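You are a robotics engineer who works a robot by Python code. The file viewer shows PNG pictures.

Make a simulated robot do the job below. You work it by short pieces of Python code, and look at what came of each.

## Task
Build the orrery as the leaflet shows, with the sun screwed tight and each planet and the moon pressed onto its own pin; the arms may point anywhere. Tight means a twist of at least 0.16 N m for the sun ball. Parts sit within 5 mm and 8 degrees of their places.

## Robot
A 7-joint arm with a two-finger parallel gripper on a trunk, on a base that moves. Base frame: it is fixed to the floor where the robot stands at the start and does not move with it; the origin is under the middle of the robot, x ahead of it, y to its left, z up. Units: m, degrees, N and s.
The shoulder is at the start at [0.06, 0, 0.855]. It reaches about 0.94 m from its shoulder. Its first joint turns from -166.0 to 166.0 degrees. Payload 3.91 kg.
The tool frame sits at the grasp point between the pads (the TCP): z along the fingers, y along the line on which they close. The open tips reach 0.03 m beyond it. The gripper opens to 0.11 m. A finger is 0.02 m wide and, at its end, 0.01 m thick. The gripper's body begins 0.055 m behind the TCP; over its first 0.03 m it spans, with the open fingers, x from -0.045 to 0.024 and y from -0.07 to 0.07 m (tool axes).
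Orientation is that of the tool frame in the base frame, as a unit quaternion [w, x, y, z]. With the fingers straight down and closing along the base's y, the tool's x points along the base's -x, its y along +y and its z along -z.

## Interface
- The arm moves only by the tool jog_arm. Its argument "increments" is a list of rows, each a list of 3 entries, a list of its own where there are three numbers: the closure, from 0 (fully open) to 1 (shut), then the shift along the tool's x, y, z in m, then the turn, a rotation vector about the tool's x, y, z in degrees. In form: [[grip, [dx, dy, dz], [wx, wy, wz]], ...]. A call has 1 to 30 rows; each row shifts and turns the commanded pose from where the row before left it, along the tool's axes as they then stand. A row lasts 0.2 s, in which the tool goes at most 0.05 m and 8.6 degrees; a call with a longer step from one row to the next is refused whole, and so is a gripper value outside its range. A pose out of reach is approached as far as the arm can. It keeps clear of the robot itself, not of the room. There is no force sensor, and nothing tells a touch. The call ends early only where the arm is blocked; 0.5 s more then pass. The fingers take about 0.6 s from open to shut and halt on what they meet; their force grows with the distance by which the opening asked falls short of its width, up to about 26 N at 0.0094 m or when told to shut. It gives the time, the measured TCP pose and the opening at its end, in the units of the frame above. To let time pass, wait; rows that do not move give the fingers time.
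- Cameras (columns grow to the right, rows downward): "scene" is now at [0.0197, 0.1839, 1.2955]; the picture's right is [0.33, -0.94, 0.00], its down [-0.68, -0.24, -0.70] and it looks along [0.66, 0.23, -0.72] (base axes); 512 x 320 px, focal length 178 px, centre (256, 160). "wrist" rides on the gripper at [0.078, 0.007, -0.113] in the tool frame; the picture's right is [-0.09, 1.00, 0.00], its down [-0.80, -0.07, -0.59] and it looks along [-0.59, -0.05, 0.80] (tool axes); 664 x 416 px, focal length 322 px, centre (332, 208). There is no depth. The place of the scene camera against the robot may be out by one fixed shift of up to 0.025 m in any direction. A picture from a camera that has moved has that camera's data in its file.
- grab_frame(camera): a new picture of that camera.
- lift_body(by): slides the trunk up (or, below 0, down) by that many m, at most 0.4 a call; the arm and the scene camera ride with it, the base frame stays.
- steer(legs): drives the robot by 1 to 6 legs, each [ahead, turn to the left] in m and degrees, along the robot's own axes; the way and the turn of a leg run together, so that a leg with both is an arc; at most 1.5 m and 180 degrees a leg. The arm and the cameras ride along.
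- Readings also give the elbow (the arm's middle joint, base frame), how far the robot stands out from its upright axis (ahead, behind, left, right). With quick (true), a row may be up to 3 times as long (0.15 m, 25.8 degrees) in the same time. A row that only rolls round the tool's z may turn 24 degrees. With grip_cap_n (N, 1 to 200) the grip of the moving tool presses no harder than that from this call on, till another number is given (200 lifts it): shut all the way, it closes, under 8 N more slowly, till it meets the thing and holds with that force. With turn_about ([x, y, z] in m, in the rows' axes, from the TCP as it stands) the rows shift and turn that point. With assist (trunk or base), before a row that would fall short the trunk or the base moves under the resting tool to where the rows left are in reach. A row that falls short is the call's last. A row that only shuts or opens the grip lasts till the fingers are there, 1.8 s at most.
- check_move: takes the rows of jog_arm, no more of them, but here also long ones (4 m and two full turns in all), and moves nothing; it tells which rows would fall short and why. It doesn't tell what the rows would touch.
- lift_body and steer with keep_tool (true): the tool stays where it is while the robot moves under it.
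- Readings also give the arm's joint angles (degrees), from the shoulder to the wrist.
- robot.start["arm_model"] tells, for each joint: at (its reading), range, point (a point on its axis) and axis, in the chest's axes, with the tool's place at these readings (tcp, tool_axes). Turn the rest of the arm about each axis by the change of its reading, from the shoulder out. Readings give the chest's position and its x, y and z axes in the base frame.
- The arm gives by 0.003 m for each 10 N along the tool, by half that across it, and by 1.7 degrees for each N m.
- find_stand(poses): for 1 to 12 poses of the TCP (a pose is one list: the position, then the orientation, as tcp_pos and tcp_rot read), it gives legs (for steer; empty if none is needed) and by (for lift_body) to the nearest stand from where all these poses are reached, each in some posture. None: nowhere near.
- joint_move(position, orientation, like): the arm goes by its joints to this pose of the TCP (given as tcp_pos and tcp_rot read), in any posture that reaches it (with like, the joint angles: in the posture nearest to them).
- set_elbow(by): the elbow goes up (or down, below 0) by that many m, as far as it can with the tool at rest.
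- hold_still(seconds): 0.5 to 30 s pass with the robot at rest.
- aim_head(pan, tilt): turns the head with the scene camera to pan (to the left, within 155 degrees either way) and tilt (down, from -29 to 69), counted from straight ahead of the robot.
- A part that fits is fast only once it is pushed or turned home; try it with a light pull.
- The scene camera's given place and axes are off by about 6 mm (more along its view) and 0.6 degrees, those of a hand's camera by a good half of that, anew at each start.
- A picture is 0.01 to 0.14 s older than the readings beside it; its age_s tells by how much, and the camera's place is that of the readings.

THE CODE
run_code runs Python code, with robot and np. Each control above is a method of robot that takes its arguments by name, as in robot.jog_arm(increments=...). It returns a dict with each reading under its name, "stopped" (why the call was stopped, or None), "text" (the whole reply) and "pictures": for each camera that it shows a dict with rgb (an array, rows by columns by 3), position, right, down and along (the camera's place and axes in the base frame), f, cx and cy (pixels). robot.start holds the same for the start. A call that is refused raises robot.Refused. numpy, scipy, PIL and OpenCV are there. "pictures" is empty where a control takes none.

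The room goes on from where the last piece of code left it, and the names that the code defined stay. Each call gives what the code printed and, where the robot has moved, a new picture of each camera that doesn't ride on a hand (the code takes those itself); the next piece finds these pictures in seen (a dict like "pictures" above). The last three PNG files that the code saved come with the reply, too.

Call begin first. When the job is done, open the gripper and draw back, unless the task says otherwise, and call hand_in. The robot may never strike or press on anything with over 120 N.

Request:
begin()

```text
The code runs in /workdir/runs/start0.
time_s: 0.0
tcp_pos: [0.3771, -0.1481, 1.1274]
tcp_rot: [0.0, -0.001, 1.0, 0.0]
finger_gap: 0.11
joint angles: [14.6, -4.1, -9.6, 84.5, -0.7, 99.6, -24.2]
elbow: [0.0687, -0.0083, 1.2361]
trunk travel left (down, up): [-0.3, 0.31]
robot x, y, heading: [-0.0006, 0.0005, 0.1]
stands out: [0.429, 0.25, 0.268, 0.258]
chest position: [-0.0, 0.0007, 0.8545]
chest axes: [[1.0, 0.0, 0.0], [0.0, 1.0, 0.0], [0.0, 0.0, 1.0]]
head pan, tilt: [19.4, 45.9]
at 0 s; pictures: scene
```

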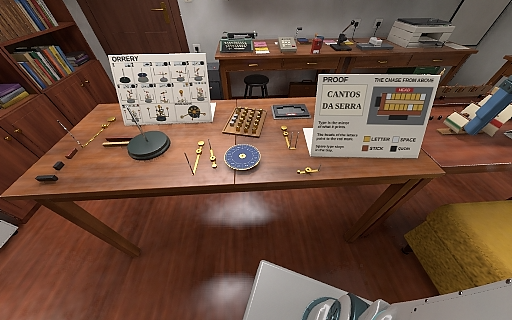

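```python
import json
from PIL import Image
s=robot.start
for k,v in s.items():
    if k!='pictures': print(k, v)
print(s['pictures'].keys())
p=s['pictures']['scene']
print({k:v for k,v in p.items() if k!='rgb'})
def save(p,name,scale=2,crop=None):
    im=Image.fromarray(p['rgb'] if isinstance(p,dict) else p)
    if crop: im=im.crop(crop)
    im=im.resize((int(im.width*scale),int(im.height*scale)),Image.LANCZOS)
    im.save(name)
save(p,'a.png',3)
w=robot.grab_frame(camera='wrist')
print(w.keys())
save(w['pictures']['wrist'],'b.png',2)
```

```text
stopped None
text time_s: 0.0
tcp_pos: [0.3771, -0.1481, 1.1274]
tcp_rot: [0.0, -0.001, 1.0, 0.0]
finger_gap: 0.11
joint angles: [14.6, -4.1, -9.6, 84.5, -0.7, 99.6, -24.2]
elbow: [0.0687, -0.0083, 1.2361]
trunk travel left (down, up): [-0.3, 0.31]
robot x, y, heading: [-0.0006, 0.0005, 0.1]
stands out: [0.429, 0.25, 0.268, 0.258]
chest position: [-0.0, 0.0007, 0.8545]
chest axes: [[1.0, 0.0, 0.0], [0.0, 1.0, 0.0], [0.0, 0.0, 1.0]]
head pan, tilt: [19.4, 45.9]
time_s 0.0
tcp_pos [0.3771, -0.1481, 1.1274]
tcp_rot [0.0, -0.001, 1.0, 0.0]
finger_gap 0.11
joint angles [14.6, -4.1, -9.6, 84.5, -0.7, 99.6, -24.2]
elbow [0.0687, -0.0083, 1.2361]
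trunk travel left (down, up) [-0.3, 0.31]
robot x, y, heading [-0.0006, 0.0005, 0.1]
stands out [0.429, 0.25, 0.268, 0.258]
chest position [-0.0, 0.0007, 0.8545]
chest axes [[1.0, 0.0, 0.0], [0.0, 1.0, 0.0], [0.0, 0.0, 1.0]]
head pan, tilt [19.4, 45.9]
arm_model {'at': [14.56, -4.05, -9.57, 84.45, -0.68, 99.55, -24.22], 'range': [[-164.0, 164.0], [-84.0, 118.0], [-147.0, 147.0], [2.0, 147.0], [-164.0, 164.0], [-115.0, 115.0], [-172.0, 172.0]], 'point': [[0.06, 0.0, -0.1599], [0.06, 0.0, 0.0001], [0.0522, 0.002, 0.1138], [0.0684, -0.0087, 0.3817], [0.1632, -0.0519, 0.4376], [0.3773, -0.1482, 0.4771], [0.3773, -0.1482, 0.4071]], 'axis': [[0.0, 0.0, -1.0], [0.2515, 0.9679, 0.0], [-0.0684, 0.0177, 0.9975], [0.4084, 0.9127, 0.0118], [0.8993, -0.4046, 0.1658], [0.4102, 0.912, 0.0001], [-0.0001, 0.0001, -1.0]], 'slides': [False, False, False, False, False, False, False], 'tcp': [0.3772, -0.1481, 0.2721], 'tool_axes': [[-1.0, 0.0, 0.0001], [0.0, 1.0, 0.0001], [-0.0001, 0.0001, -1.0]]}
dict_keys(['scene', 'wrist'])
{'position': array([0.0197, 0.1839, 1.2955]), 'right': array([ 0.3318, -0.9434,  0.    ]), 'down': array([-0.6778, -0.2384, -0.6955]), 'along': array([ 0.6561,  0.2307, -0.7185]), 'f': 178.1, 'cx': 256.0, 'cy': 160.0, 'age_s': 0.03}
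dict_keys(['stopped', 'text', 'taken', 'pictures'])
at 0 s; pictures: a.png, b.png
```

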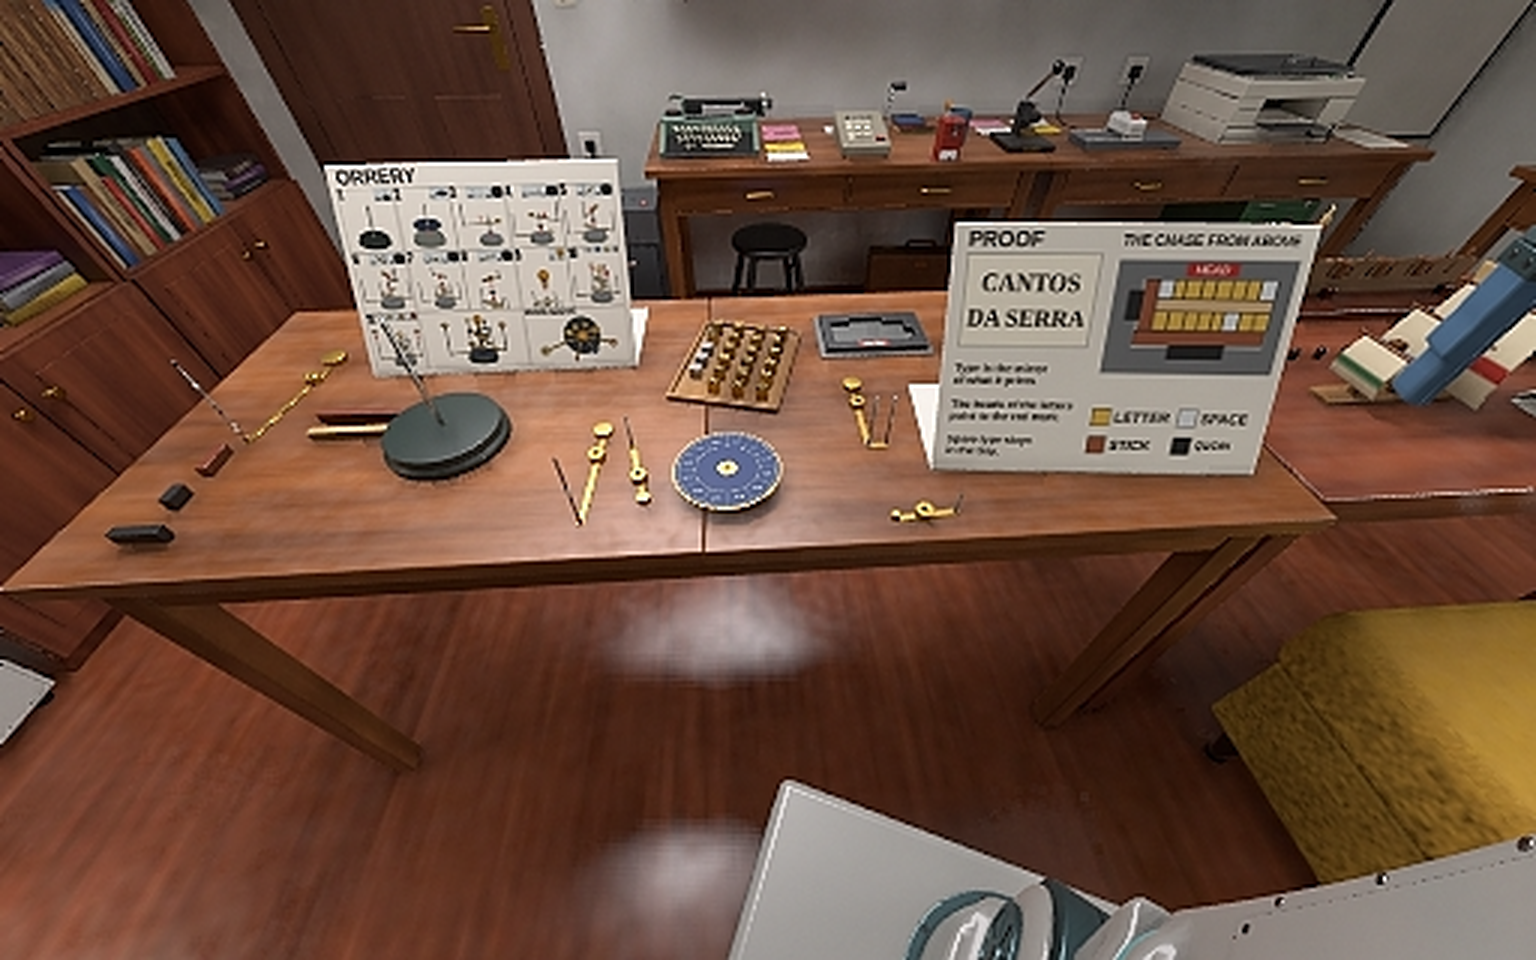

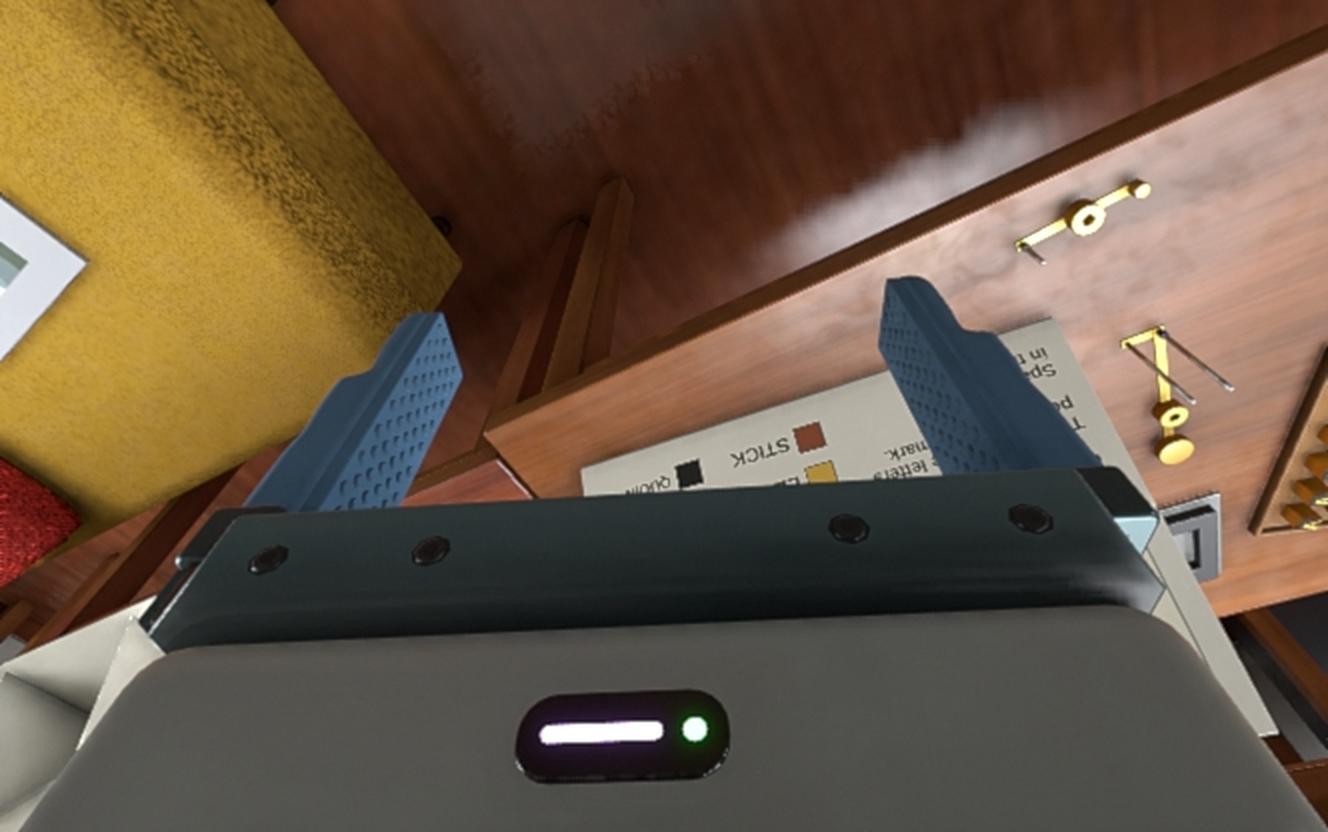

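```python
from scipy.spatial.transform import Rotation as Rot
import cv2, time
def ray(p,u,v):
    d=p['along']+p['right']*(u-p['cx'])/p['f']+p['down']*(v-p['cy'])/p['f']
    return np.array(p['position']),d/np.linalg.norm(d)
def onz(p,u,v,z):
    o,d=ray(p,u,v); return o+d*(z-o[2])/d[2]
def proj(p,X):
    X=np.asarray(X,float)-p['position']
    z=X@p['along']
    return np.stack([p['cx']+p['f']*(X@p['right'])/z,p['cy']+p['f']*(X@p['down'])/z],-1)
def tri(obs):
    A=np.zeros((3,3));b=np.zeros(3)
    for p,u,v in obs:
        o,d=ray(p,u,v);M=np.eye(3)-np.outer(d,d);A+=M;b+=M@o
    X=np.linalg.solve(A,b)
    return X,[np.round(proj(p,X)-[u,v],1) for p,u,v in obs]
np.set_printoptions(precision=4,suppress=True,linewidth=150)
ps=s['pictures']['scene']; pw=w['pictures']['wrist']
print({k:v for k,v in pw.items() if k!='rgb'})
print(tri([(ps,923/3,510/3),(pw,1086/2,216/2)]))
print(tri([(ps,1334/3,519/3),(pw,485/2,432/2)]))
print(tri([(ps,852/3,384/3),(pw,1177/2,450/2)]))
for n,(u,v) in dict(cornerL=(0,590),cornerR=(1334,519),backL=(297,312),base=(447,430),dial=(727,468),leafL=(374,376),leafR=(638,366),proofL=(932,468),proofR=(1257,473),longarm=(310,380)).items():
    print(n,onz(ps,u/3,v/3,0.75))
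```

```text
{'position': array([ 0.2992, -0.1408,  1.2409]), 'right': array([ 0.088 ,  0.9961, -0.0008]), 'down': array([ 0.8002, -0.0702,  0.5955]), 'along': array([ 0.5932, -0.0531, -0.8034]), 'f': 321.7, 'cx': 332.0, 'cy': 208.0, 'age_s': 0.034}
(array([0.4852, 0.1442, 0.795 ]), [array([0.4, 1.4]), array([2.3, 3. ])])
(array([ 0.6332, -0.3247,  0.7991]), [array([1. , 1.1]), array([1.8, 1.8])])
(array([0.7092, 0.2868, 0.7976]), [array([0.1, 0.9]), array([1.5, 2. ])])
cornerL [0.0448 1.1573 0.75  ]
cornerR [ 0.6991 -0.3735  0.75  ]
backL [0.6491 1.4251 0.75  ]
base [0.454  0.8683 0.75  ]
dial [0.5209 0.4233 0.75  ]
leafL [0.528  1.0939 0.75  ]
leafR [0.7086 0.6729 0.75  ]
proofL [0.6197 0.1424 0.75  ]
proofR [ 0.7646 -0.3002  0.75  ]
longarm [0.4819 1.189  0.75  ]
at 0 s; pictures: none, as the robot has not moved
```

```python
r=robot.lift_body(by=0.28)
print(r['text'])
r=robot.aim_head(pan=15,tilt=45)
p=robot.grab_frame(camera='scene')['pictures']['scene']
save(p,'a.png',3)
p1=p
r=robot.aim_head(pan=60,tilt=40)
p=robot.grab_frame(camera='scene')['pictures']['scene']
save(p,'b.png',3)
p2=p
r=robot.aim_head(pan=-35,tilt=40)
p=robot.grab_frame(camera='scene')['pictures']['scene']
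save(p,'c.png',3)
p3=p
```

```text
time_s: 4.0
tcp_pos: [0.3782, -0.1475, 1.4058]
tcp_rot: [0.0, -0.001, 1.0, 0.0]
finger_gap: 0.11
joint angles: [13.6, -3.9, -10.5, 84.1, -0.7, 99.8, -24.2]
elbow: [0.0691, -0.01, 1.5144]
trunk travel left (down, up): [-0.58, 0.03]
robot x, y, heading: [-0.0006, 0.0005, 0.1]
stands out: [0.429, 0.25, 0.268, 0.258]
chest position: [0.0005, -0.0006, 1.1327]
chest axes: [[1.0, 0.0, -0.0001], [0.0, 1.0, 0.0], [0.0001, 0.0, 1.0]]
head pan, tilt: [19.4, 45.9]
at 9 s; pictures: scene, a.png, b.png, c.png
```

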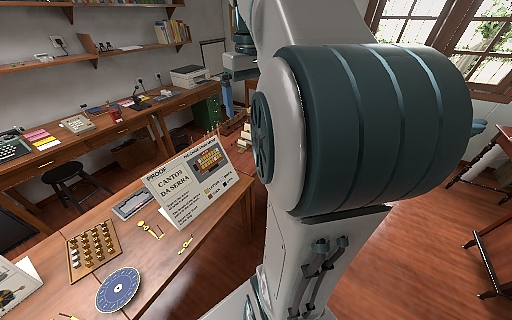

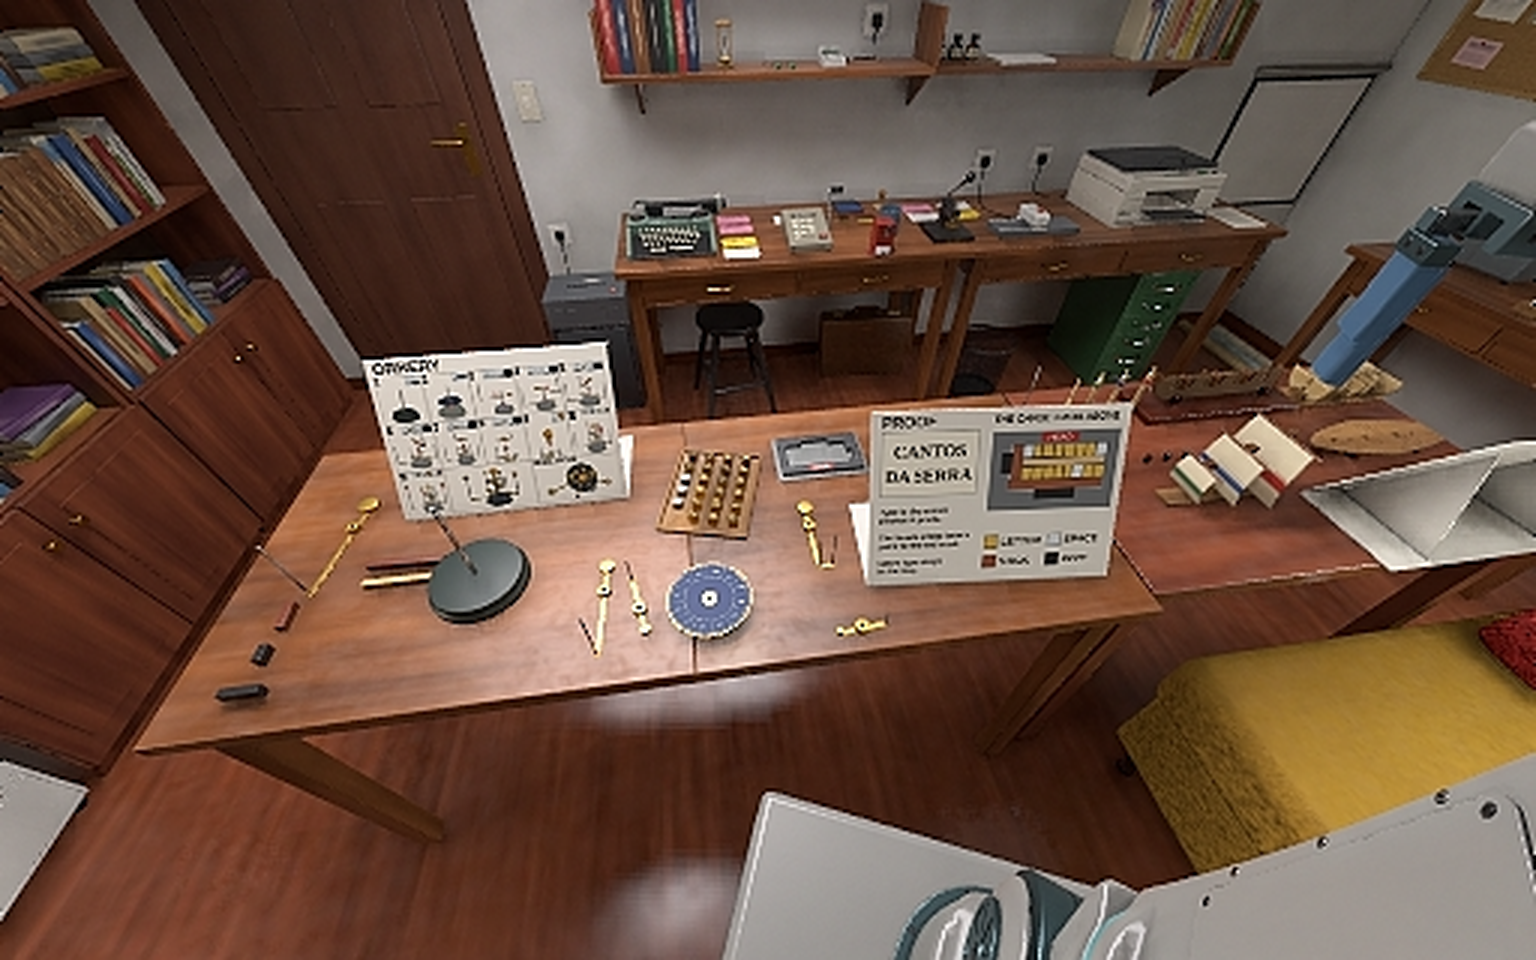

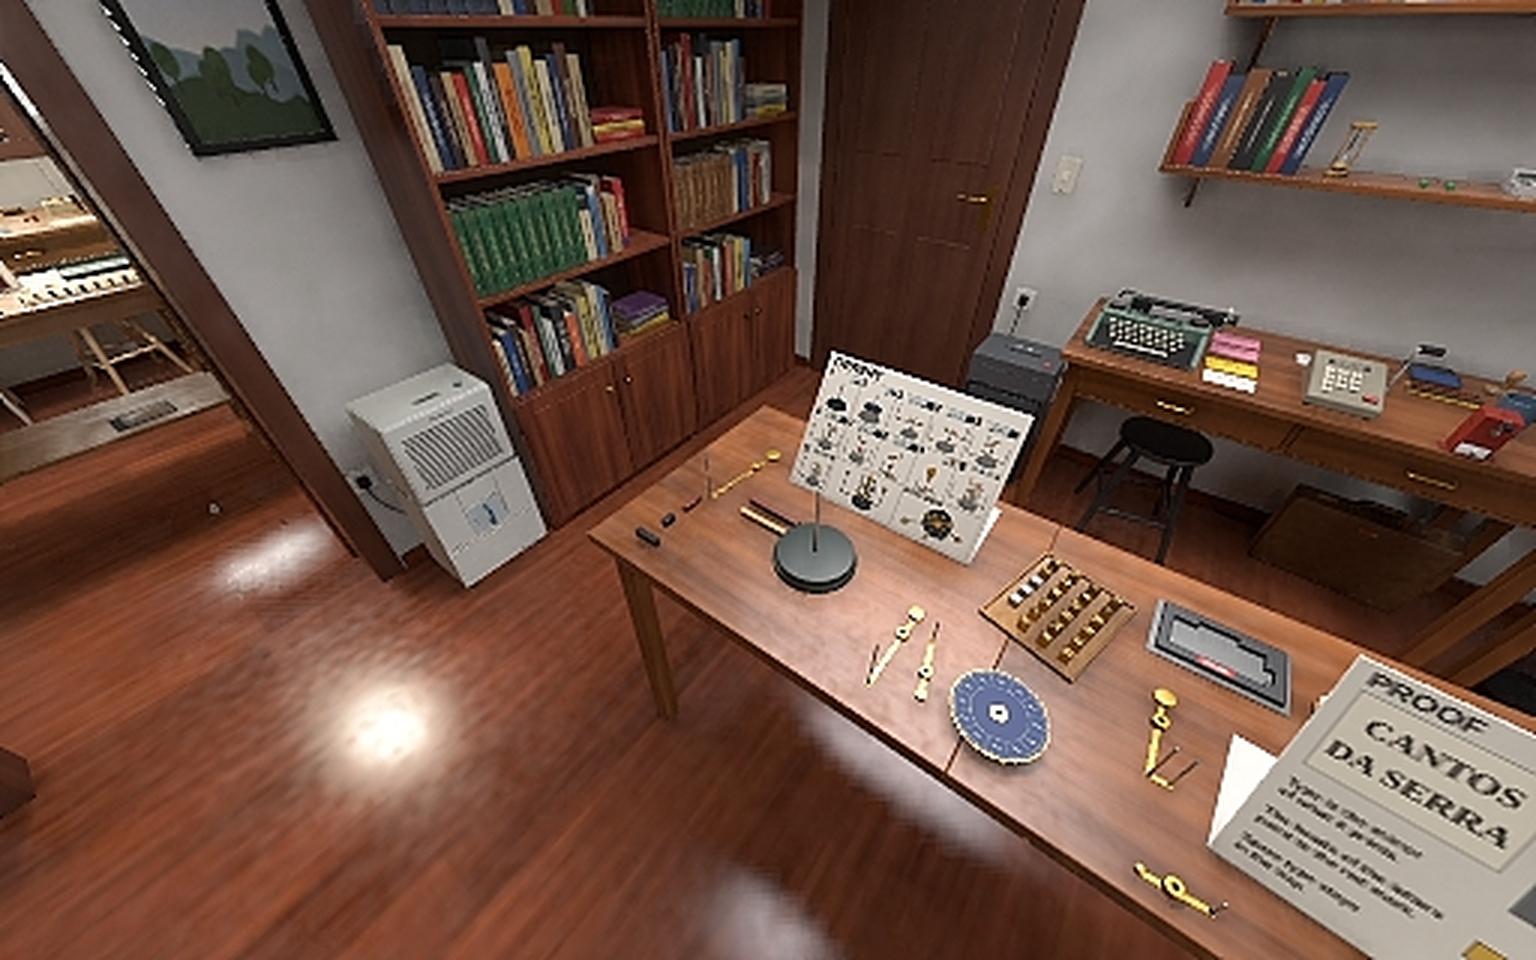

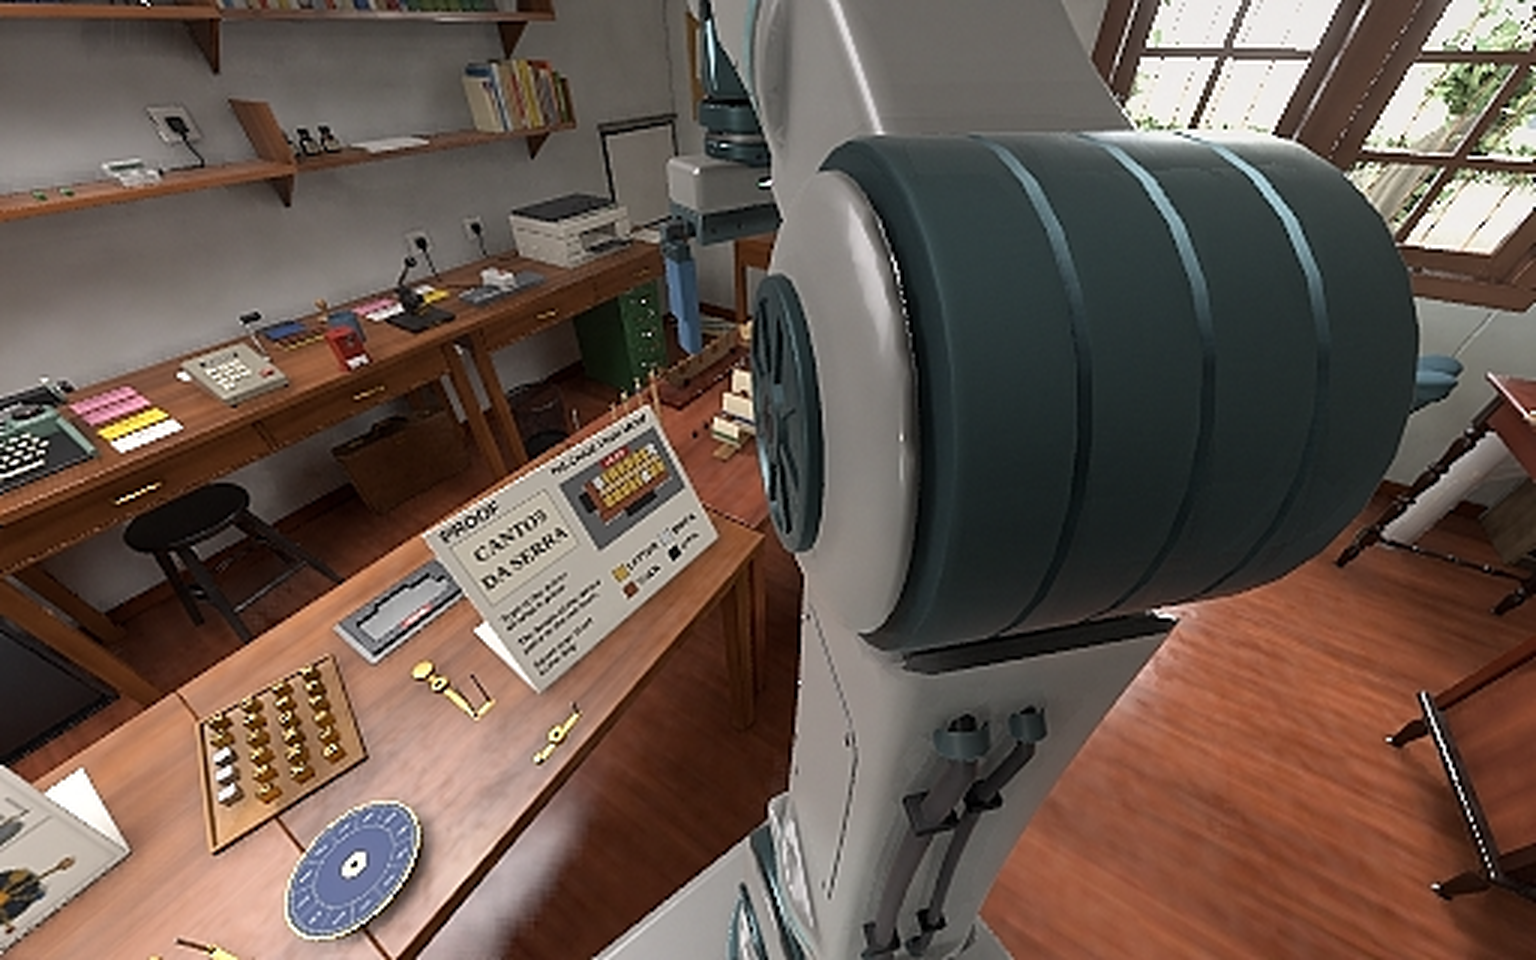

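```python
for n,(u,v) in dict(cornerL=(137,749),cornerR=(1160,609),backL=(325,455),base=(480,578),dial=(709,598),leafL=(405,520),leafR=(629,497),proofL=(868,585),proofR=(1106,577)).items():
    print(n,onz(p1,u/3,v/3,0.785))
print(tri([(ps,1334/3,519/3),(p1,1160/3,609/3)]))
print(tri([(ps,0,590/3),(p1,137/3,749/3),(p2,588/3,535/3)]))
print(tri([(ps,324/3,163/3),(p1,362/3,358/3),(p2,832/3,351/3)]))
print(tri([(ps,618/3,158/3),(p1,607/3,342/3),(p2,1035/3,417/3)]))
r=robot.steer(legs=[[0,103],[0.56,0],[0,-79.7]])
print(r['text'])
r=robot.aim_head(pan=0,tilt=50)
p=robot.grab_frame(camera='scene')['pictures']['scene']
save(p,'a.png',3);p4=p
```

```text
cornerL [0.0477 1.0915 0.785 ]
cornerR [ 0.6588 -0.3365  0.785 ]
backL [0.6089 1.3381 0.785 ]
base [0.4173 0.8085 0.785 ]
dial [0.483  0.4042 0.785 ]
leafL [0.4964 1.0336 0.785 ]
leafR [0.6651 0.6396 0.785 ]
proofL [0.5796 0.1447 0.785 ]
proofR [ 0.705  -0.2598  0.785 ]
(array([ 0.6599, -0.3394,  0.7823]), [array([-0.4, -0.3]), array([0.3, 0.2])])
(array([0.045 , 1.1063, 0.7776]), [array([ 0.8, -0.2]), array([-1.8,  0.3]), array([0.4, 0.4])])
(array([0.6371, 1.0981, 1.0527]), [array([-0.2,  0.3]), array([-0.8, -0.2]), array([0.6, 0.2])])
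(array([0.8012, 0.6999, 1.053 ]), [array([-0.3,  0.4]), array([-0.8, -0.3]), array([1. , 0.4])])
time_s: 19.6
tcp_pos: [0.2851, 0.541, 1.4078]
tcp_rot: [0.0, -0.182, 0.983, 0.0]
finger_gap: 0.11
joint angles: [13.6, -3.9, -10.5, 83.9, -0.7, 99.9, -24.2]
elbow: [-0.0511, 0.5622, 1.5169]
trunk travel left (down, up): [-0.578, 0.032]
robot x, y, heading: [-0.1191, 0.5482, 20.8]
stands out: [0.429, 0.25, 0.258, 0.258]
chest position: [-0.1214, 0.5453, 1.1323]
chest axes: [[0.934, 0.3572, -0.0001], [-0.3572, 0.934, -0.0001], [0.0, 0.0001, 1.0]]
head pan, tilt: [-34.9, 40.0]
at 21 s; pictures: scene, a.png
```

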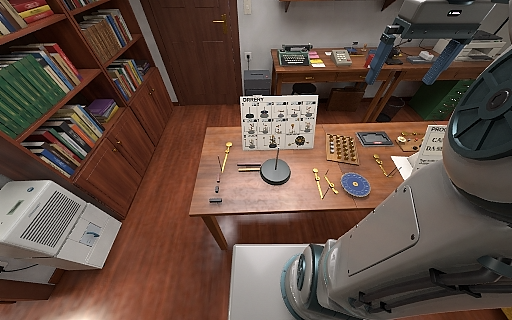

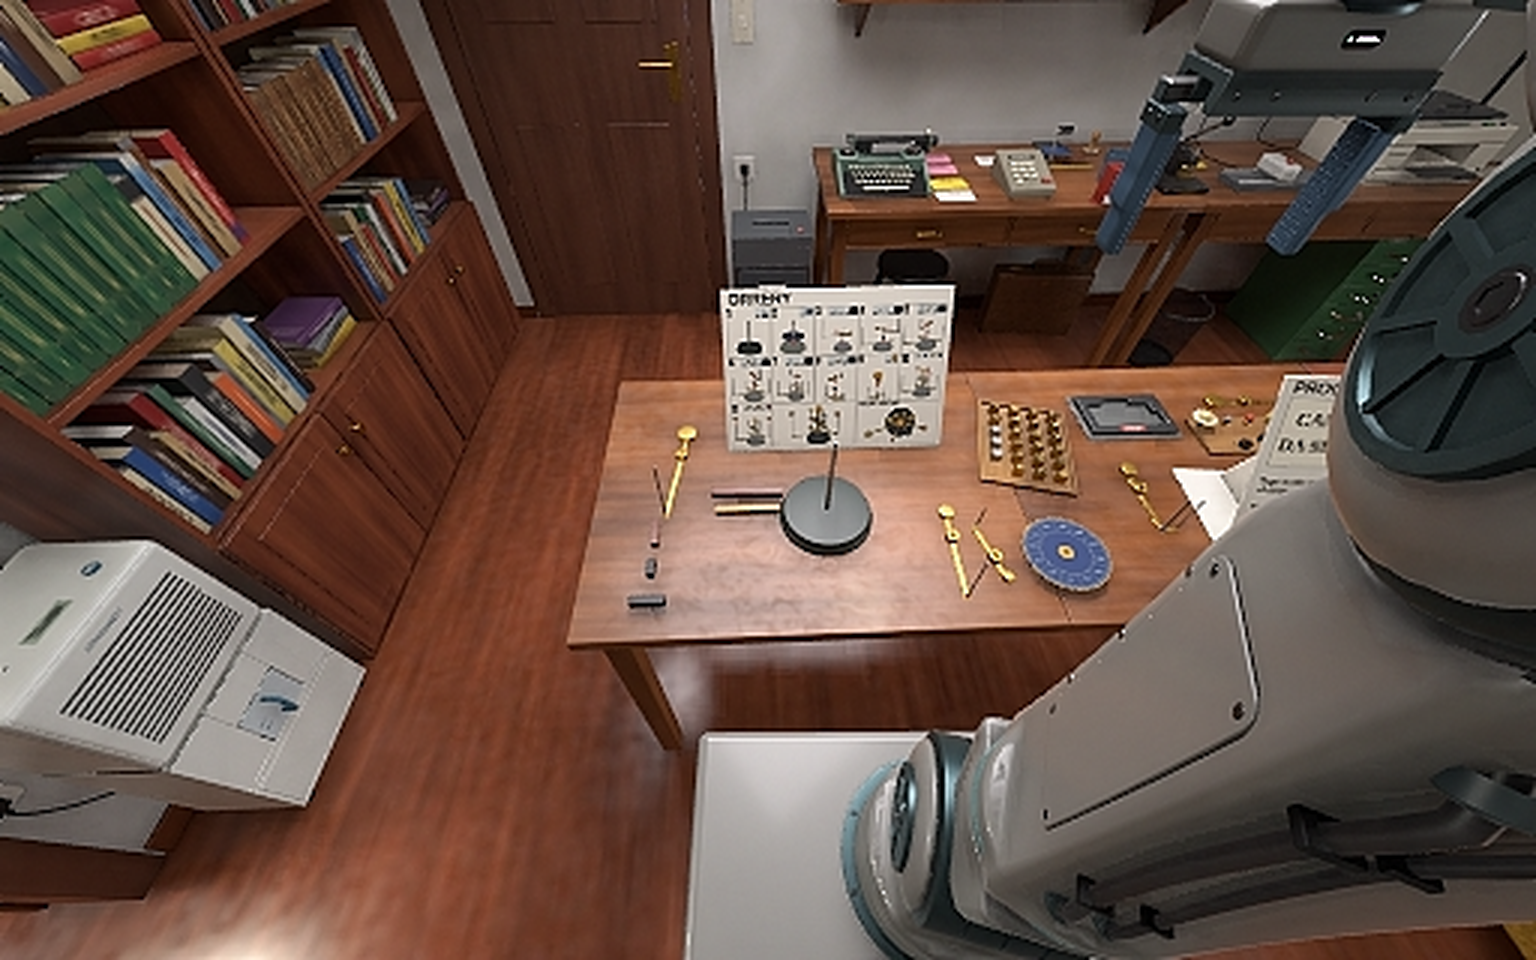

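```python
ST={}
def q2R(q): return Rot.from_quat([q[1],q[2],q[3],q[0]]).as_matrix()
def R2q(R):
    q=Rot.from_matrix(R).as_quat(); return [float(q[3]),float(q[0]),float(q[1]),float(q[2])]
R0=np.diag([-1.,1,-1])
def RR(yaw,pitch=0,roll=0):
    return Rot.from_euler('ZYX',[yaw,-pitch,roll],degrees=True).as_matrix()@R0
def upd(r):
    if 'tcp_pos' in r:
        ST['p']=np.array(r['tcp_pos'],float);ST['R']=q2R(r['tcp_rot']);ST['gap']=r['finger_gap'];ST['q']=r['joint angles'];ST['r']=r
    if r.get('stopped'): print('STOPPED',r['stopped'])
    return r
upd(r); ST['g']=0.0
def mkrows(p0,Ra,p1,Rb,g,step=0.04,astep=8.0,nmin=1):
    rv=Rot.from_matrix(Ra.T@Rb).as_rotvec()
    ang=np.degrees(np.linalg.norm(rv))
    if ang>1 and abs(rv[2])/np.linalg.norm(rv)>0.99999 and astep==8.0: astep=8.0
    n=int(max(nmin,np.ceil(np.linalg.norm(p1-p0)/step),np.ceil(ang/astep)))
    rows=[];R=Ra.copy();dR=Rot.from_rotvec(rv/n).as_matrix()
    for i in range(n):
        rows.append([float(g),[float(x) for x in R.T@(p1-p0)/n],[float(x) for x in np.degrees(rv/n)]])
        R=R@dR
    return rows
def run(rows,**kw):
    for i in range(0,len(rows),30):
        r=upd(robot.jog_arm(increments=rows[i:i+30],**kw))
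        if r.get('stopped'): break
    return r
def go(p=None,R=None,g=None,step=0.04,astep=8.0,check=True,**kw):
    p=ST['p'] if p is None else np.array(p,float); R=ST['R'] if R is None else R
    if g is not None: ST['g']=g
    rows=mkrows(ST['p'],ST['R'],p,R,ST['g'],step,astep)
    r=run(rows,**kw)
    e=ST['p']-p; ea=np.degrees(np.linalg.norm(Rot.from_matrix(R.T@ST['R']).as_rotvec()))
    if np.linalg.norm(e)>0.003 or ea>1.5: print('err',e,ea)
    return r
def chk(p,R,p0=None,Ra=None):
    rows=mkrows(ST['p'],ST['R'],np.array(p,float),R,ST['g'],step=0.05,astep=8.5)
    if len(rows)>30: rows=mkrows(ST['p'],ST['R'],np.array(p,float),R,ST['g'],step=0.2,astep=30)
    return robot.check_move(increments=rows)['text']
def wr(): return robot.grab_frame(camera='wrist')['pictures']['wrist']
def sc(): return robot.grab_frame(camera='scene')['pictures']['scene']
# camera in tool frame
_R=q2R(s['tcp_rot']);_p=np.array(s['tcp_pos'])
CAMp=np.array([0.078,0.007,-0.113]); 
CAMR=_R.T@np.stack([pw['right'],pw['down'],pw['along']],1)
print(_R.T@(pw['position']-_p),CAMR)
def lookpose(X,R,D,uv=(332,120)):
    d=CAMR@np.array([(uv[0]-332)/321.7,(uv[1]-208)/321.7,1]);d/=np.linalg.norm(d)
    return np.array(X)-R@(CAMp+d*D)
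TH=23.0
en=np.array([np.cos(np.radians(TH)),np.sin(np.radians(TH)),0]);et=np.array([-en[1],en[0],0]);ez=np.array([0,0,1.])
def savew(p,name,scale=2,crop=(0,0,664,270)):
    im=Image.fromarray(p['rgb']).crop(crop).rotate(180)
    im.resize((int(im.width*scale),int(im.height*scale)),Image.LANCZOS).save(name)
LC=np.array([0.65,0.868,0.92])
R=RR(TH,30);P=lookpose(LC,R,0.42);print(P)
print(chk(P,R))
```

```text
[ 0.0779  0.0075 -0.1135] [[-0.09   -0.8001 -0.5931]
 [ 0.9959 -0.0718 -0.0543]
 [ 0.0008 -0.5955  0.8034]]
[0.4604 0.7952 1.1243]
every row is in reach
at 21 s; pictures: scene
```

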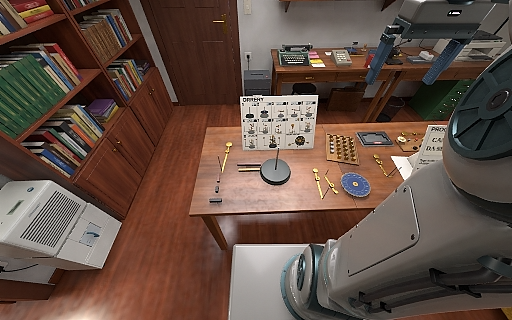

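```python
r=go(P,R);print(r['text'])
p=wr();savew(p,'a.png',2.4);L0=p
```

```text
err [-0.0002  0.0029  0.0009] 0.11784288856135544
time_s: 23.7
tcp_pos: [0.4602, 0.7981, 1.1252]
tcp_rot: [0.253, -0.192, 0.947, 0.052]
finger_gap: 0.11
joint angles: [-3.1, 20.0, 0.0, 105.7, -1.2, 24.4, 2.0]
elbow: [0.0865, 0.6355, 1.4779]
joints allow a turn about the tool's z of: [220.0, -220.0]
trunk travel left (down, up): [-0.578, 0.032]
robot x, y, heading: [-0.1191, 0.5482, 20.8]
stands out: [0.659, 0.25, 0.258, 0.258]
chest position: [-0.1215, 0.545, 1.1323]
chest axes: [[0.934, 0.3574, 0.0002], [-0.3574, 0.934, 0.0001], [-0.0001, -0.0001, 1.0]]
head pan, tilt: [-0.1, 50.0]
at 24 s; pictures: scene, a.png
```

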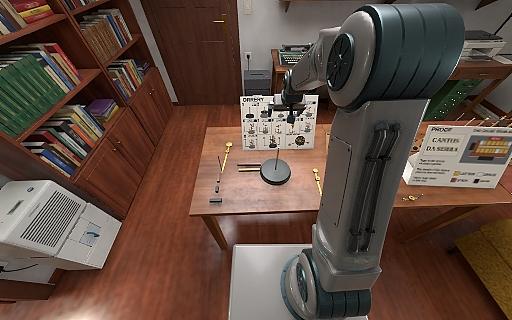

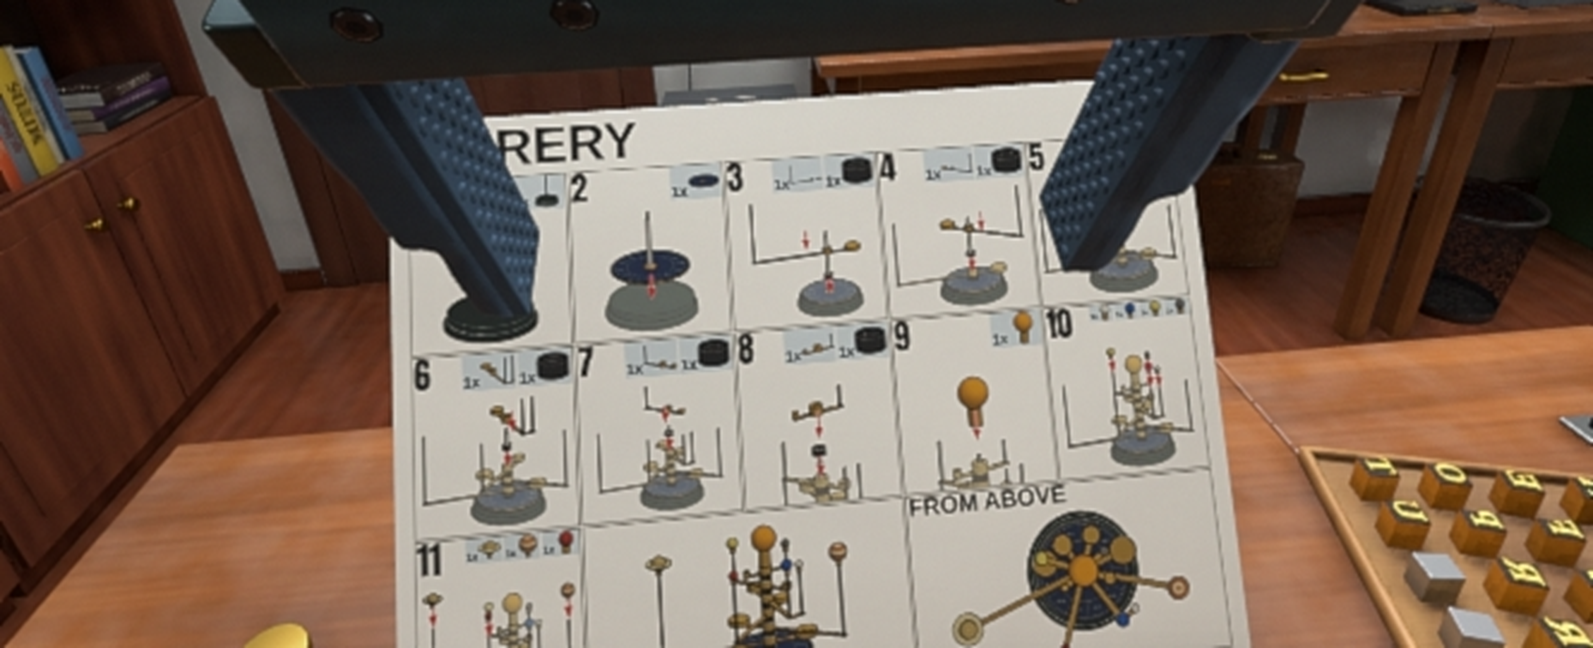

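```python
TL=np.array([0.6371,1.0981,1.0527]);TR=np.array([0.8012,0.6999,1.053]);BL=np.array([0.4964,1.0336,0.785]);BR=np.array([0.6651,0.6396,0.785])
def LP(a,b): return (TL*(1-a)+TR*a)*(1-b)+(BL*(1-a)+BR*a)*b
ln=np.cross(TR-TL,BL-TL);ln/=np.linalg.norm(ln); 
if ln[2]<0: ln=-ln
print(ln)
print(proj(L0,np.array([TL,TR,BL,BR])))
R=RR(TH,38)
Ls=[]
for i,(a,b) in enumerate([(0.2,0.25),(0.5,0.25),(0.8,0.25)]):
    P=lookpose(LP(a,b),R,0.235,uv=(332,110))
    tip=P+R[:,2]*0.03
    print(P,(tip-TL)@ln)
    go(P,R);p=wr();Ls.append(p);savew(p,'abc'[i]+'.png',3,crop=(70,0,594,250))
```

```text
[-0.8007 -0.3296  0.5003]
[[507.7362 227.9617]
 [180.5958 249.5196]
 [498.804  -29.4615]
 [149.1756  10.3   ]]
[0.5731 0.9766 1.0709] 0.07261030158815009
err [-0.0022 -0.0028 -0.0025] 0.1801557834785983
[0.6226 0.8574 1.071 ] 0.07221898296928349
err [ 0.0016 -0.003   0.0011] 0.3954158500385346
[0.6722 0.7383 1.071 ] 0.07182766435041689
err [ 0.0013 -0.0005  0.0035] 0.4587310422250515
at 28 s; pictures: scene, a.png, b.png, c.png
```

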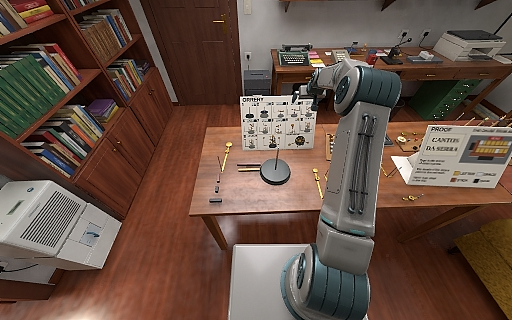

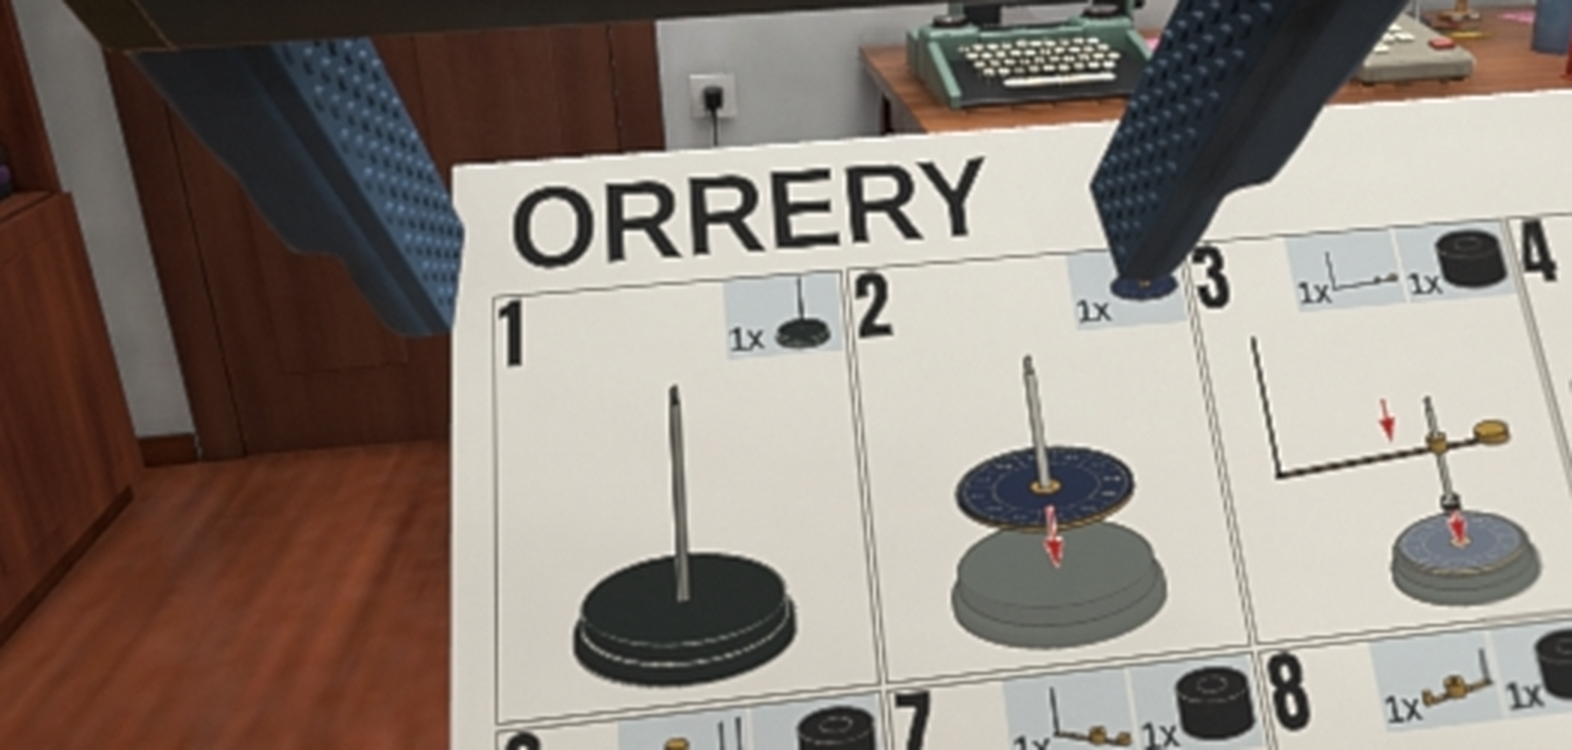

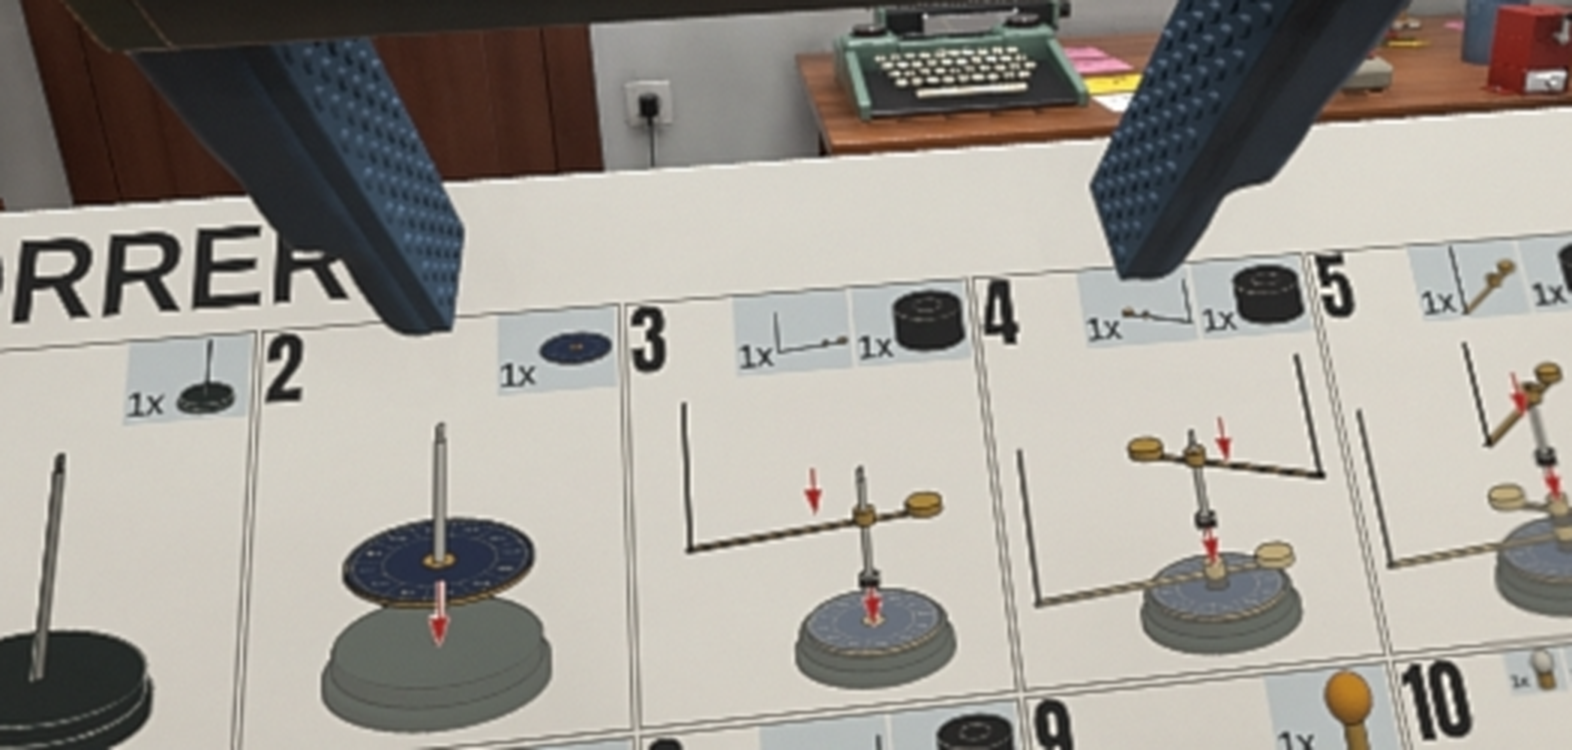

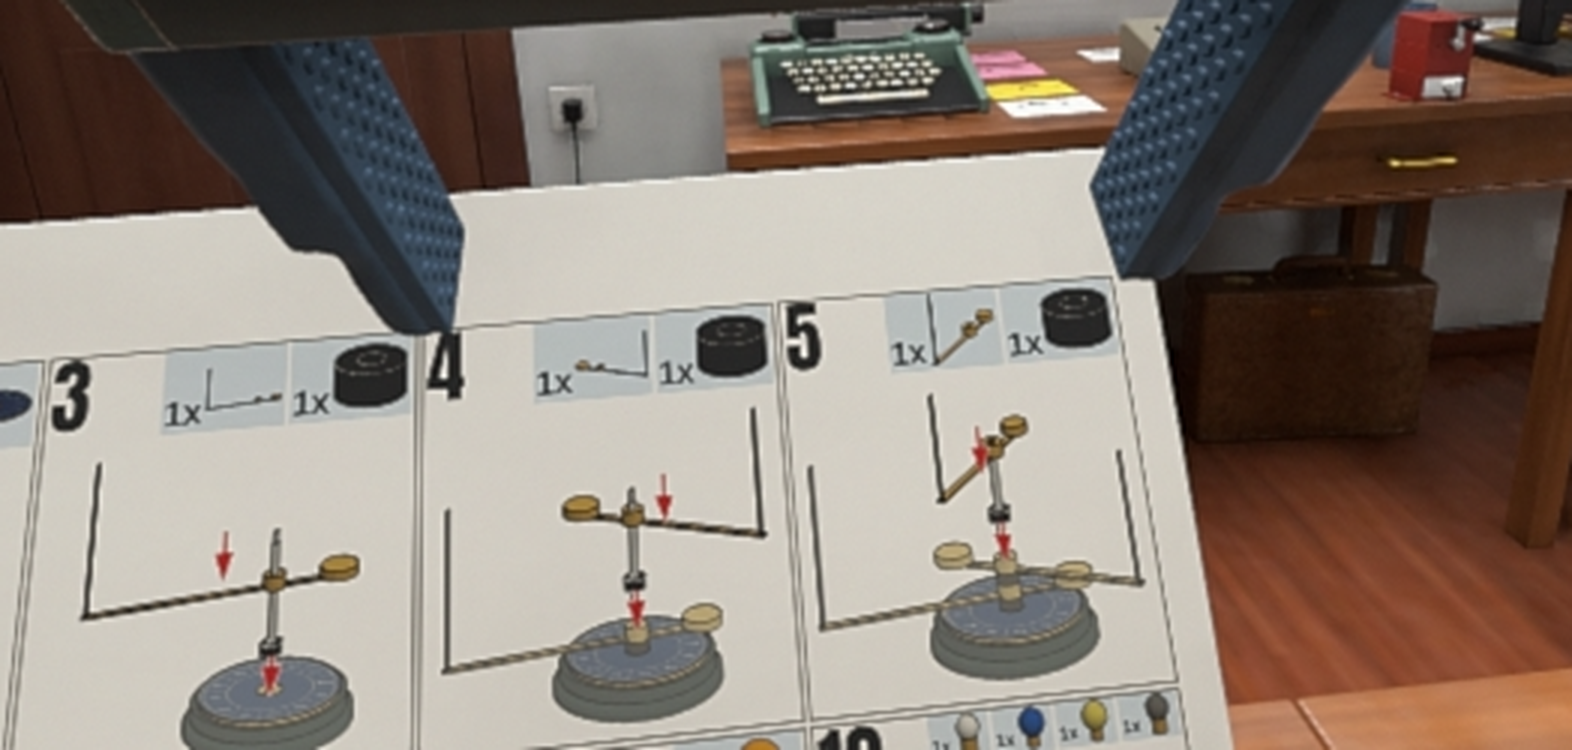

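```python
print(tri([(ps,381/3,318/3),(p1,430/3,505/3),(p4,836/3,442/3)]))
print(tri([(ps,440/3,423/3),(p1,474/3,571/3),(p2,815/3,549/3),(p4,827/3,508/3)]))
R=RR(TH,30)
for i,(a,b) in enumerate([(0.85,0.55),(0.5,0.55),(0.2,0.55)]):
    P=lookpose(LP(a,b),R,0.235,uv=(332,95))
    tip=P+R[:,2]*0.03
    print(P,(tip-TL)@ln, 'cam',P+R@CAMp)
```

```text
(array([0.4087, 0.7984, 0.9831]), [array([-0.2, -1.3]), array([0.5, 0.8]), array([-0.4,  0.1])])
(array([0.4051, 0.7975, 0.8251]), [array([-0.3, -0.5]), array([-0.6,  0.2]), array([0.6, 0.9]), array([-0.3, -0.3])])
[0.6573 0.7068 1.0065] 0.0637351962872807 cam [0.5404 0.6648 1.0654]
[0.599  0.8454 1.0065] 0.0647395807423716 cam [0.482  0.8033 1.0654]
[0.549  0.9641 1.0065] 0.06560048170387828 cam [0.432  0.9221 1.0653]
at 28 s; pictures: none, as the robot has not moved
```

```python
ST['cp']=None
LOG=[]
def go(p=None,R=None,g=None,step=0.04,astep=8.0,verbose=False,**kw):
    # dead reckoning on the commanded pose
    if ST['cp'] is None: ST['cp']=ST['p'].copy();ST['cR']=ST['R'].copy()
    p=ST['cp'] if p is None else np.array(p,float); R=ST['cR'] if R is None else R
    if g is not None: ST['g']=g
    rows=mkrows(ST['cp'],ST['cR'],p,R,ST['g'],step,astep)
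    r=run(rows,**kw)
    ST['cp']=p.copy();ST['cR']=R.copy()
    e=ST['p']-p; ea=np.degrees(Rot.from_matrix(ST['R']@R.T).as_rotvec())
    LOG.append((p,R,e,ea))
    if verbose or np.linalg.norm(e)>0.006 or np.linalg.norm(ea)>1.5: print('err',e,ea)
    if r.get('stopped'): ST['cp']=None
    return r
for i,(a,b) in enumerate([(0.85,0.55),(0.5,0.55),(0.2,0.55)]):
    P=lookpose(LP(a,b),R,0.235,uv=(332,95))
    go(P,R,verbose=True);p=wr();Ls.append(p);savew(p,'abc'[i]+'.png',3,crop=(70,0,594,250))
    print(ST['R'].T@(p['position']-ST['p']))
```

```text
err [-0.0024  0.0012  0.0005] [ 0.0064 -0.1703  0.2782]
[ 0.078   0.0058 -0.1134]
err [-0.0034  0.0026 -0.0049] [ 0.0565 -0.4164  0.2886]
[ 0.0798  0.0066 -0.1137]
err [-0.0011  0.0043 -0.0039] [ 0.0565 -0.4164  0.2886]
[ 0.0794  0.0061 -0.1133]
at 31 s; pictures: scene, a.png, b.png, c.png
```

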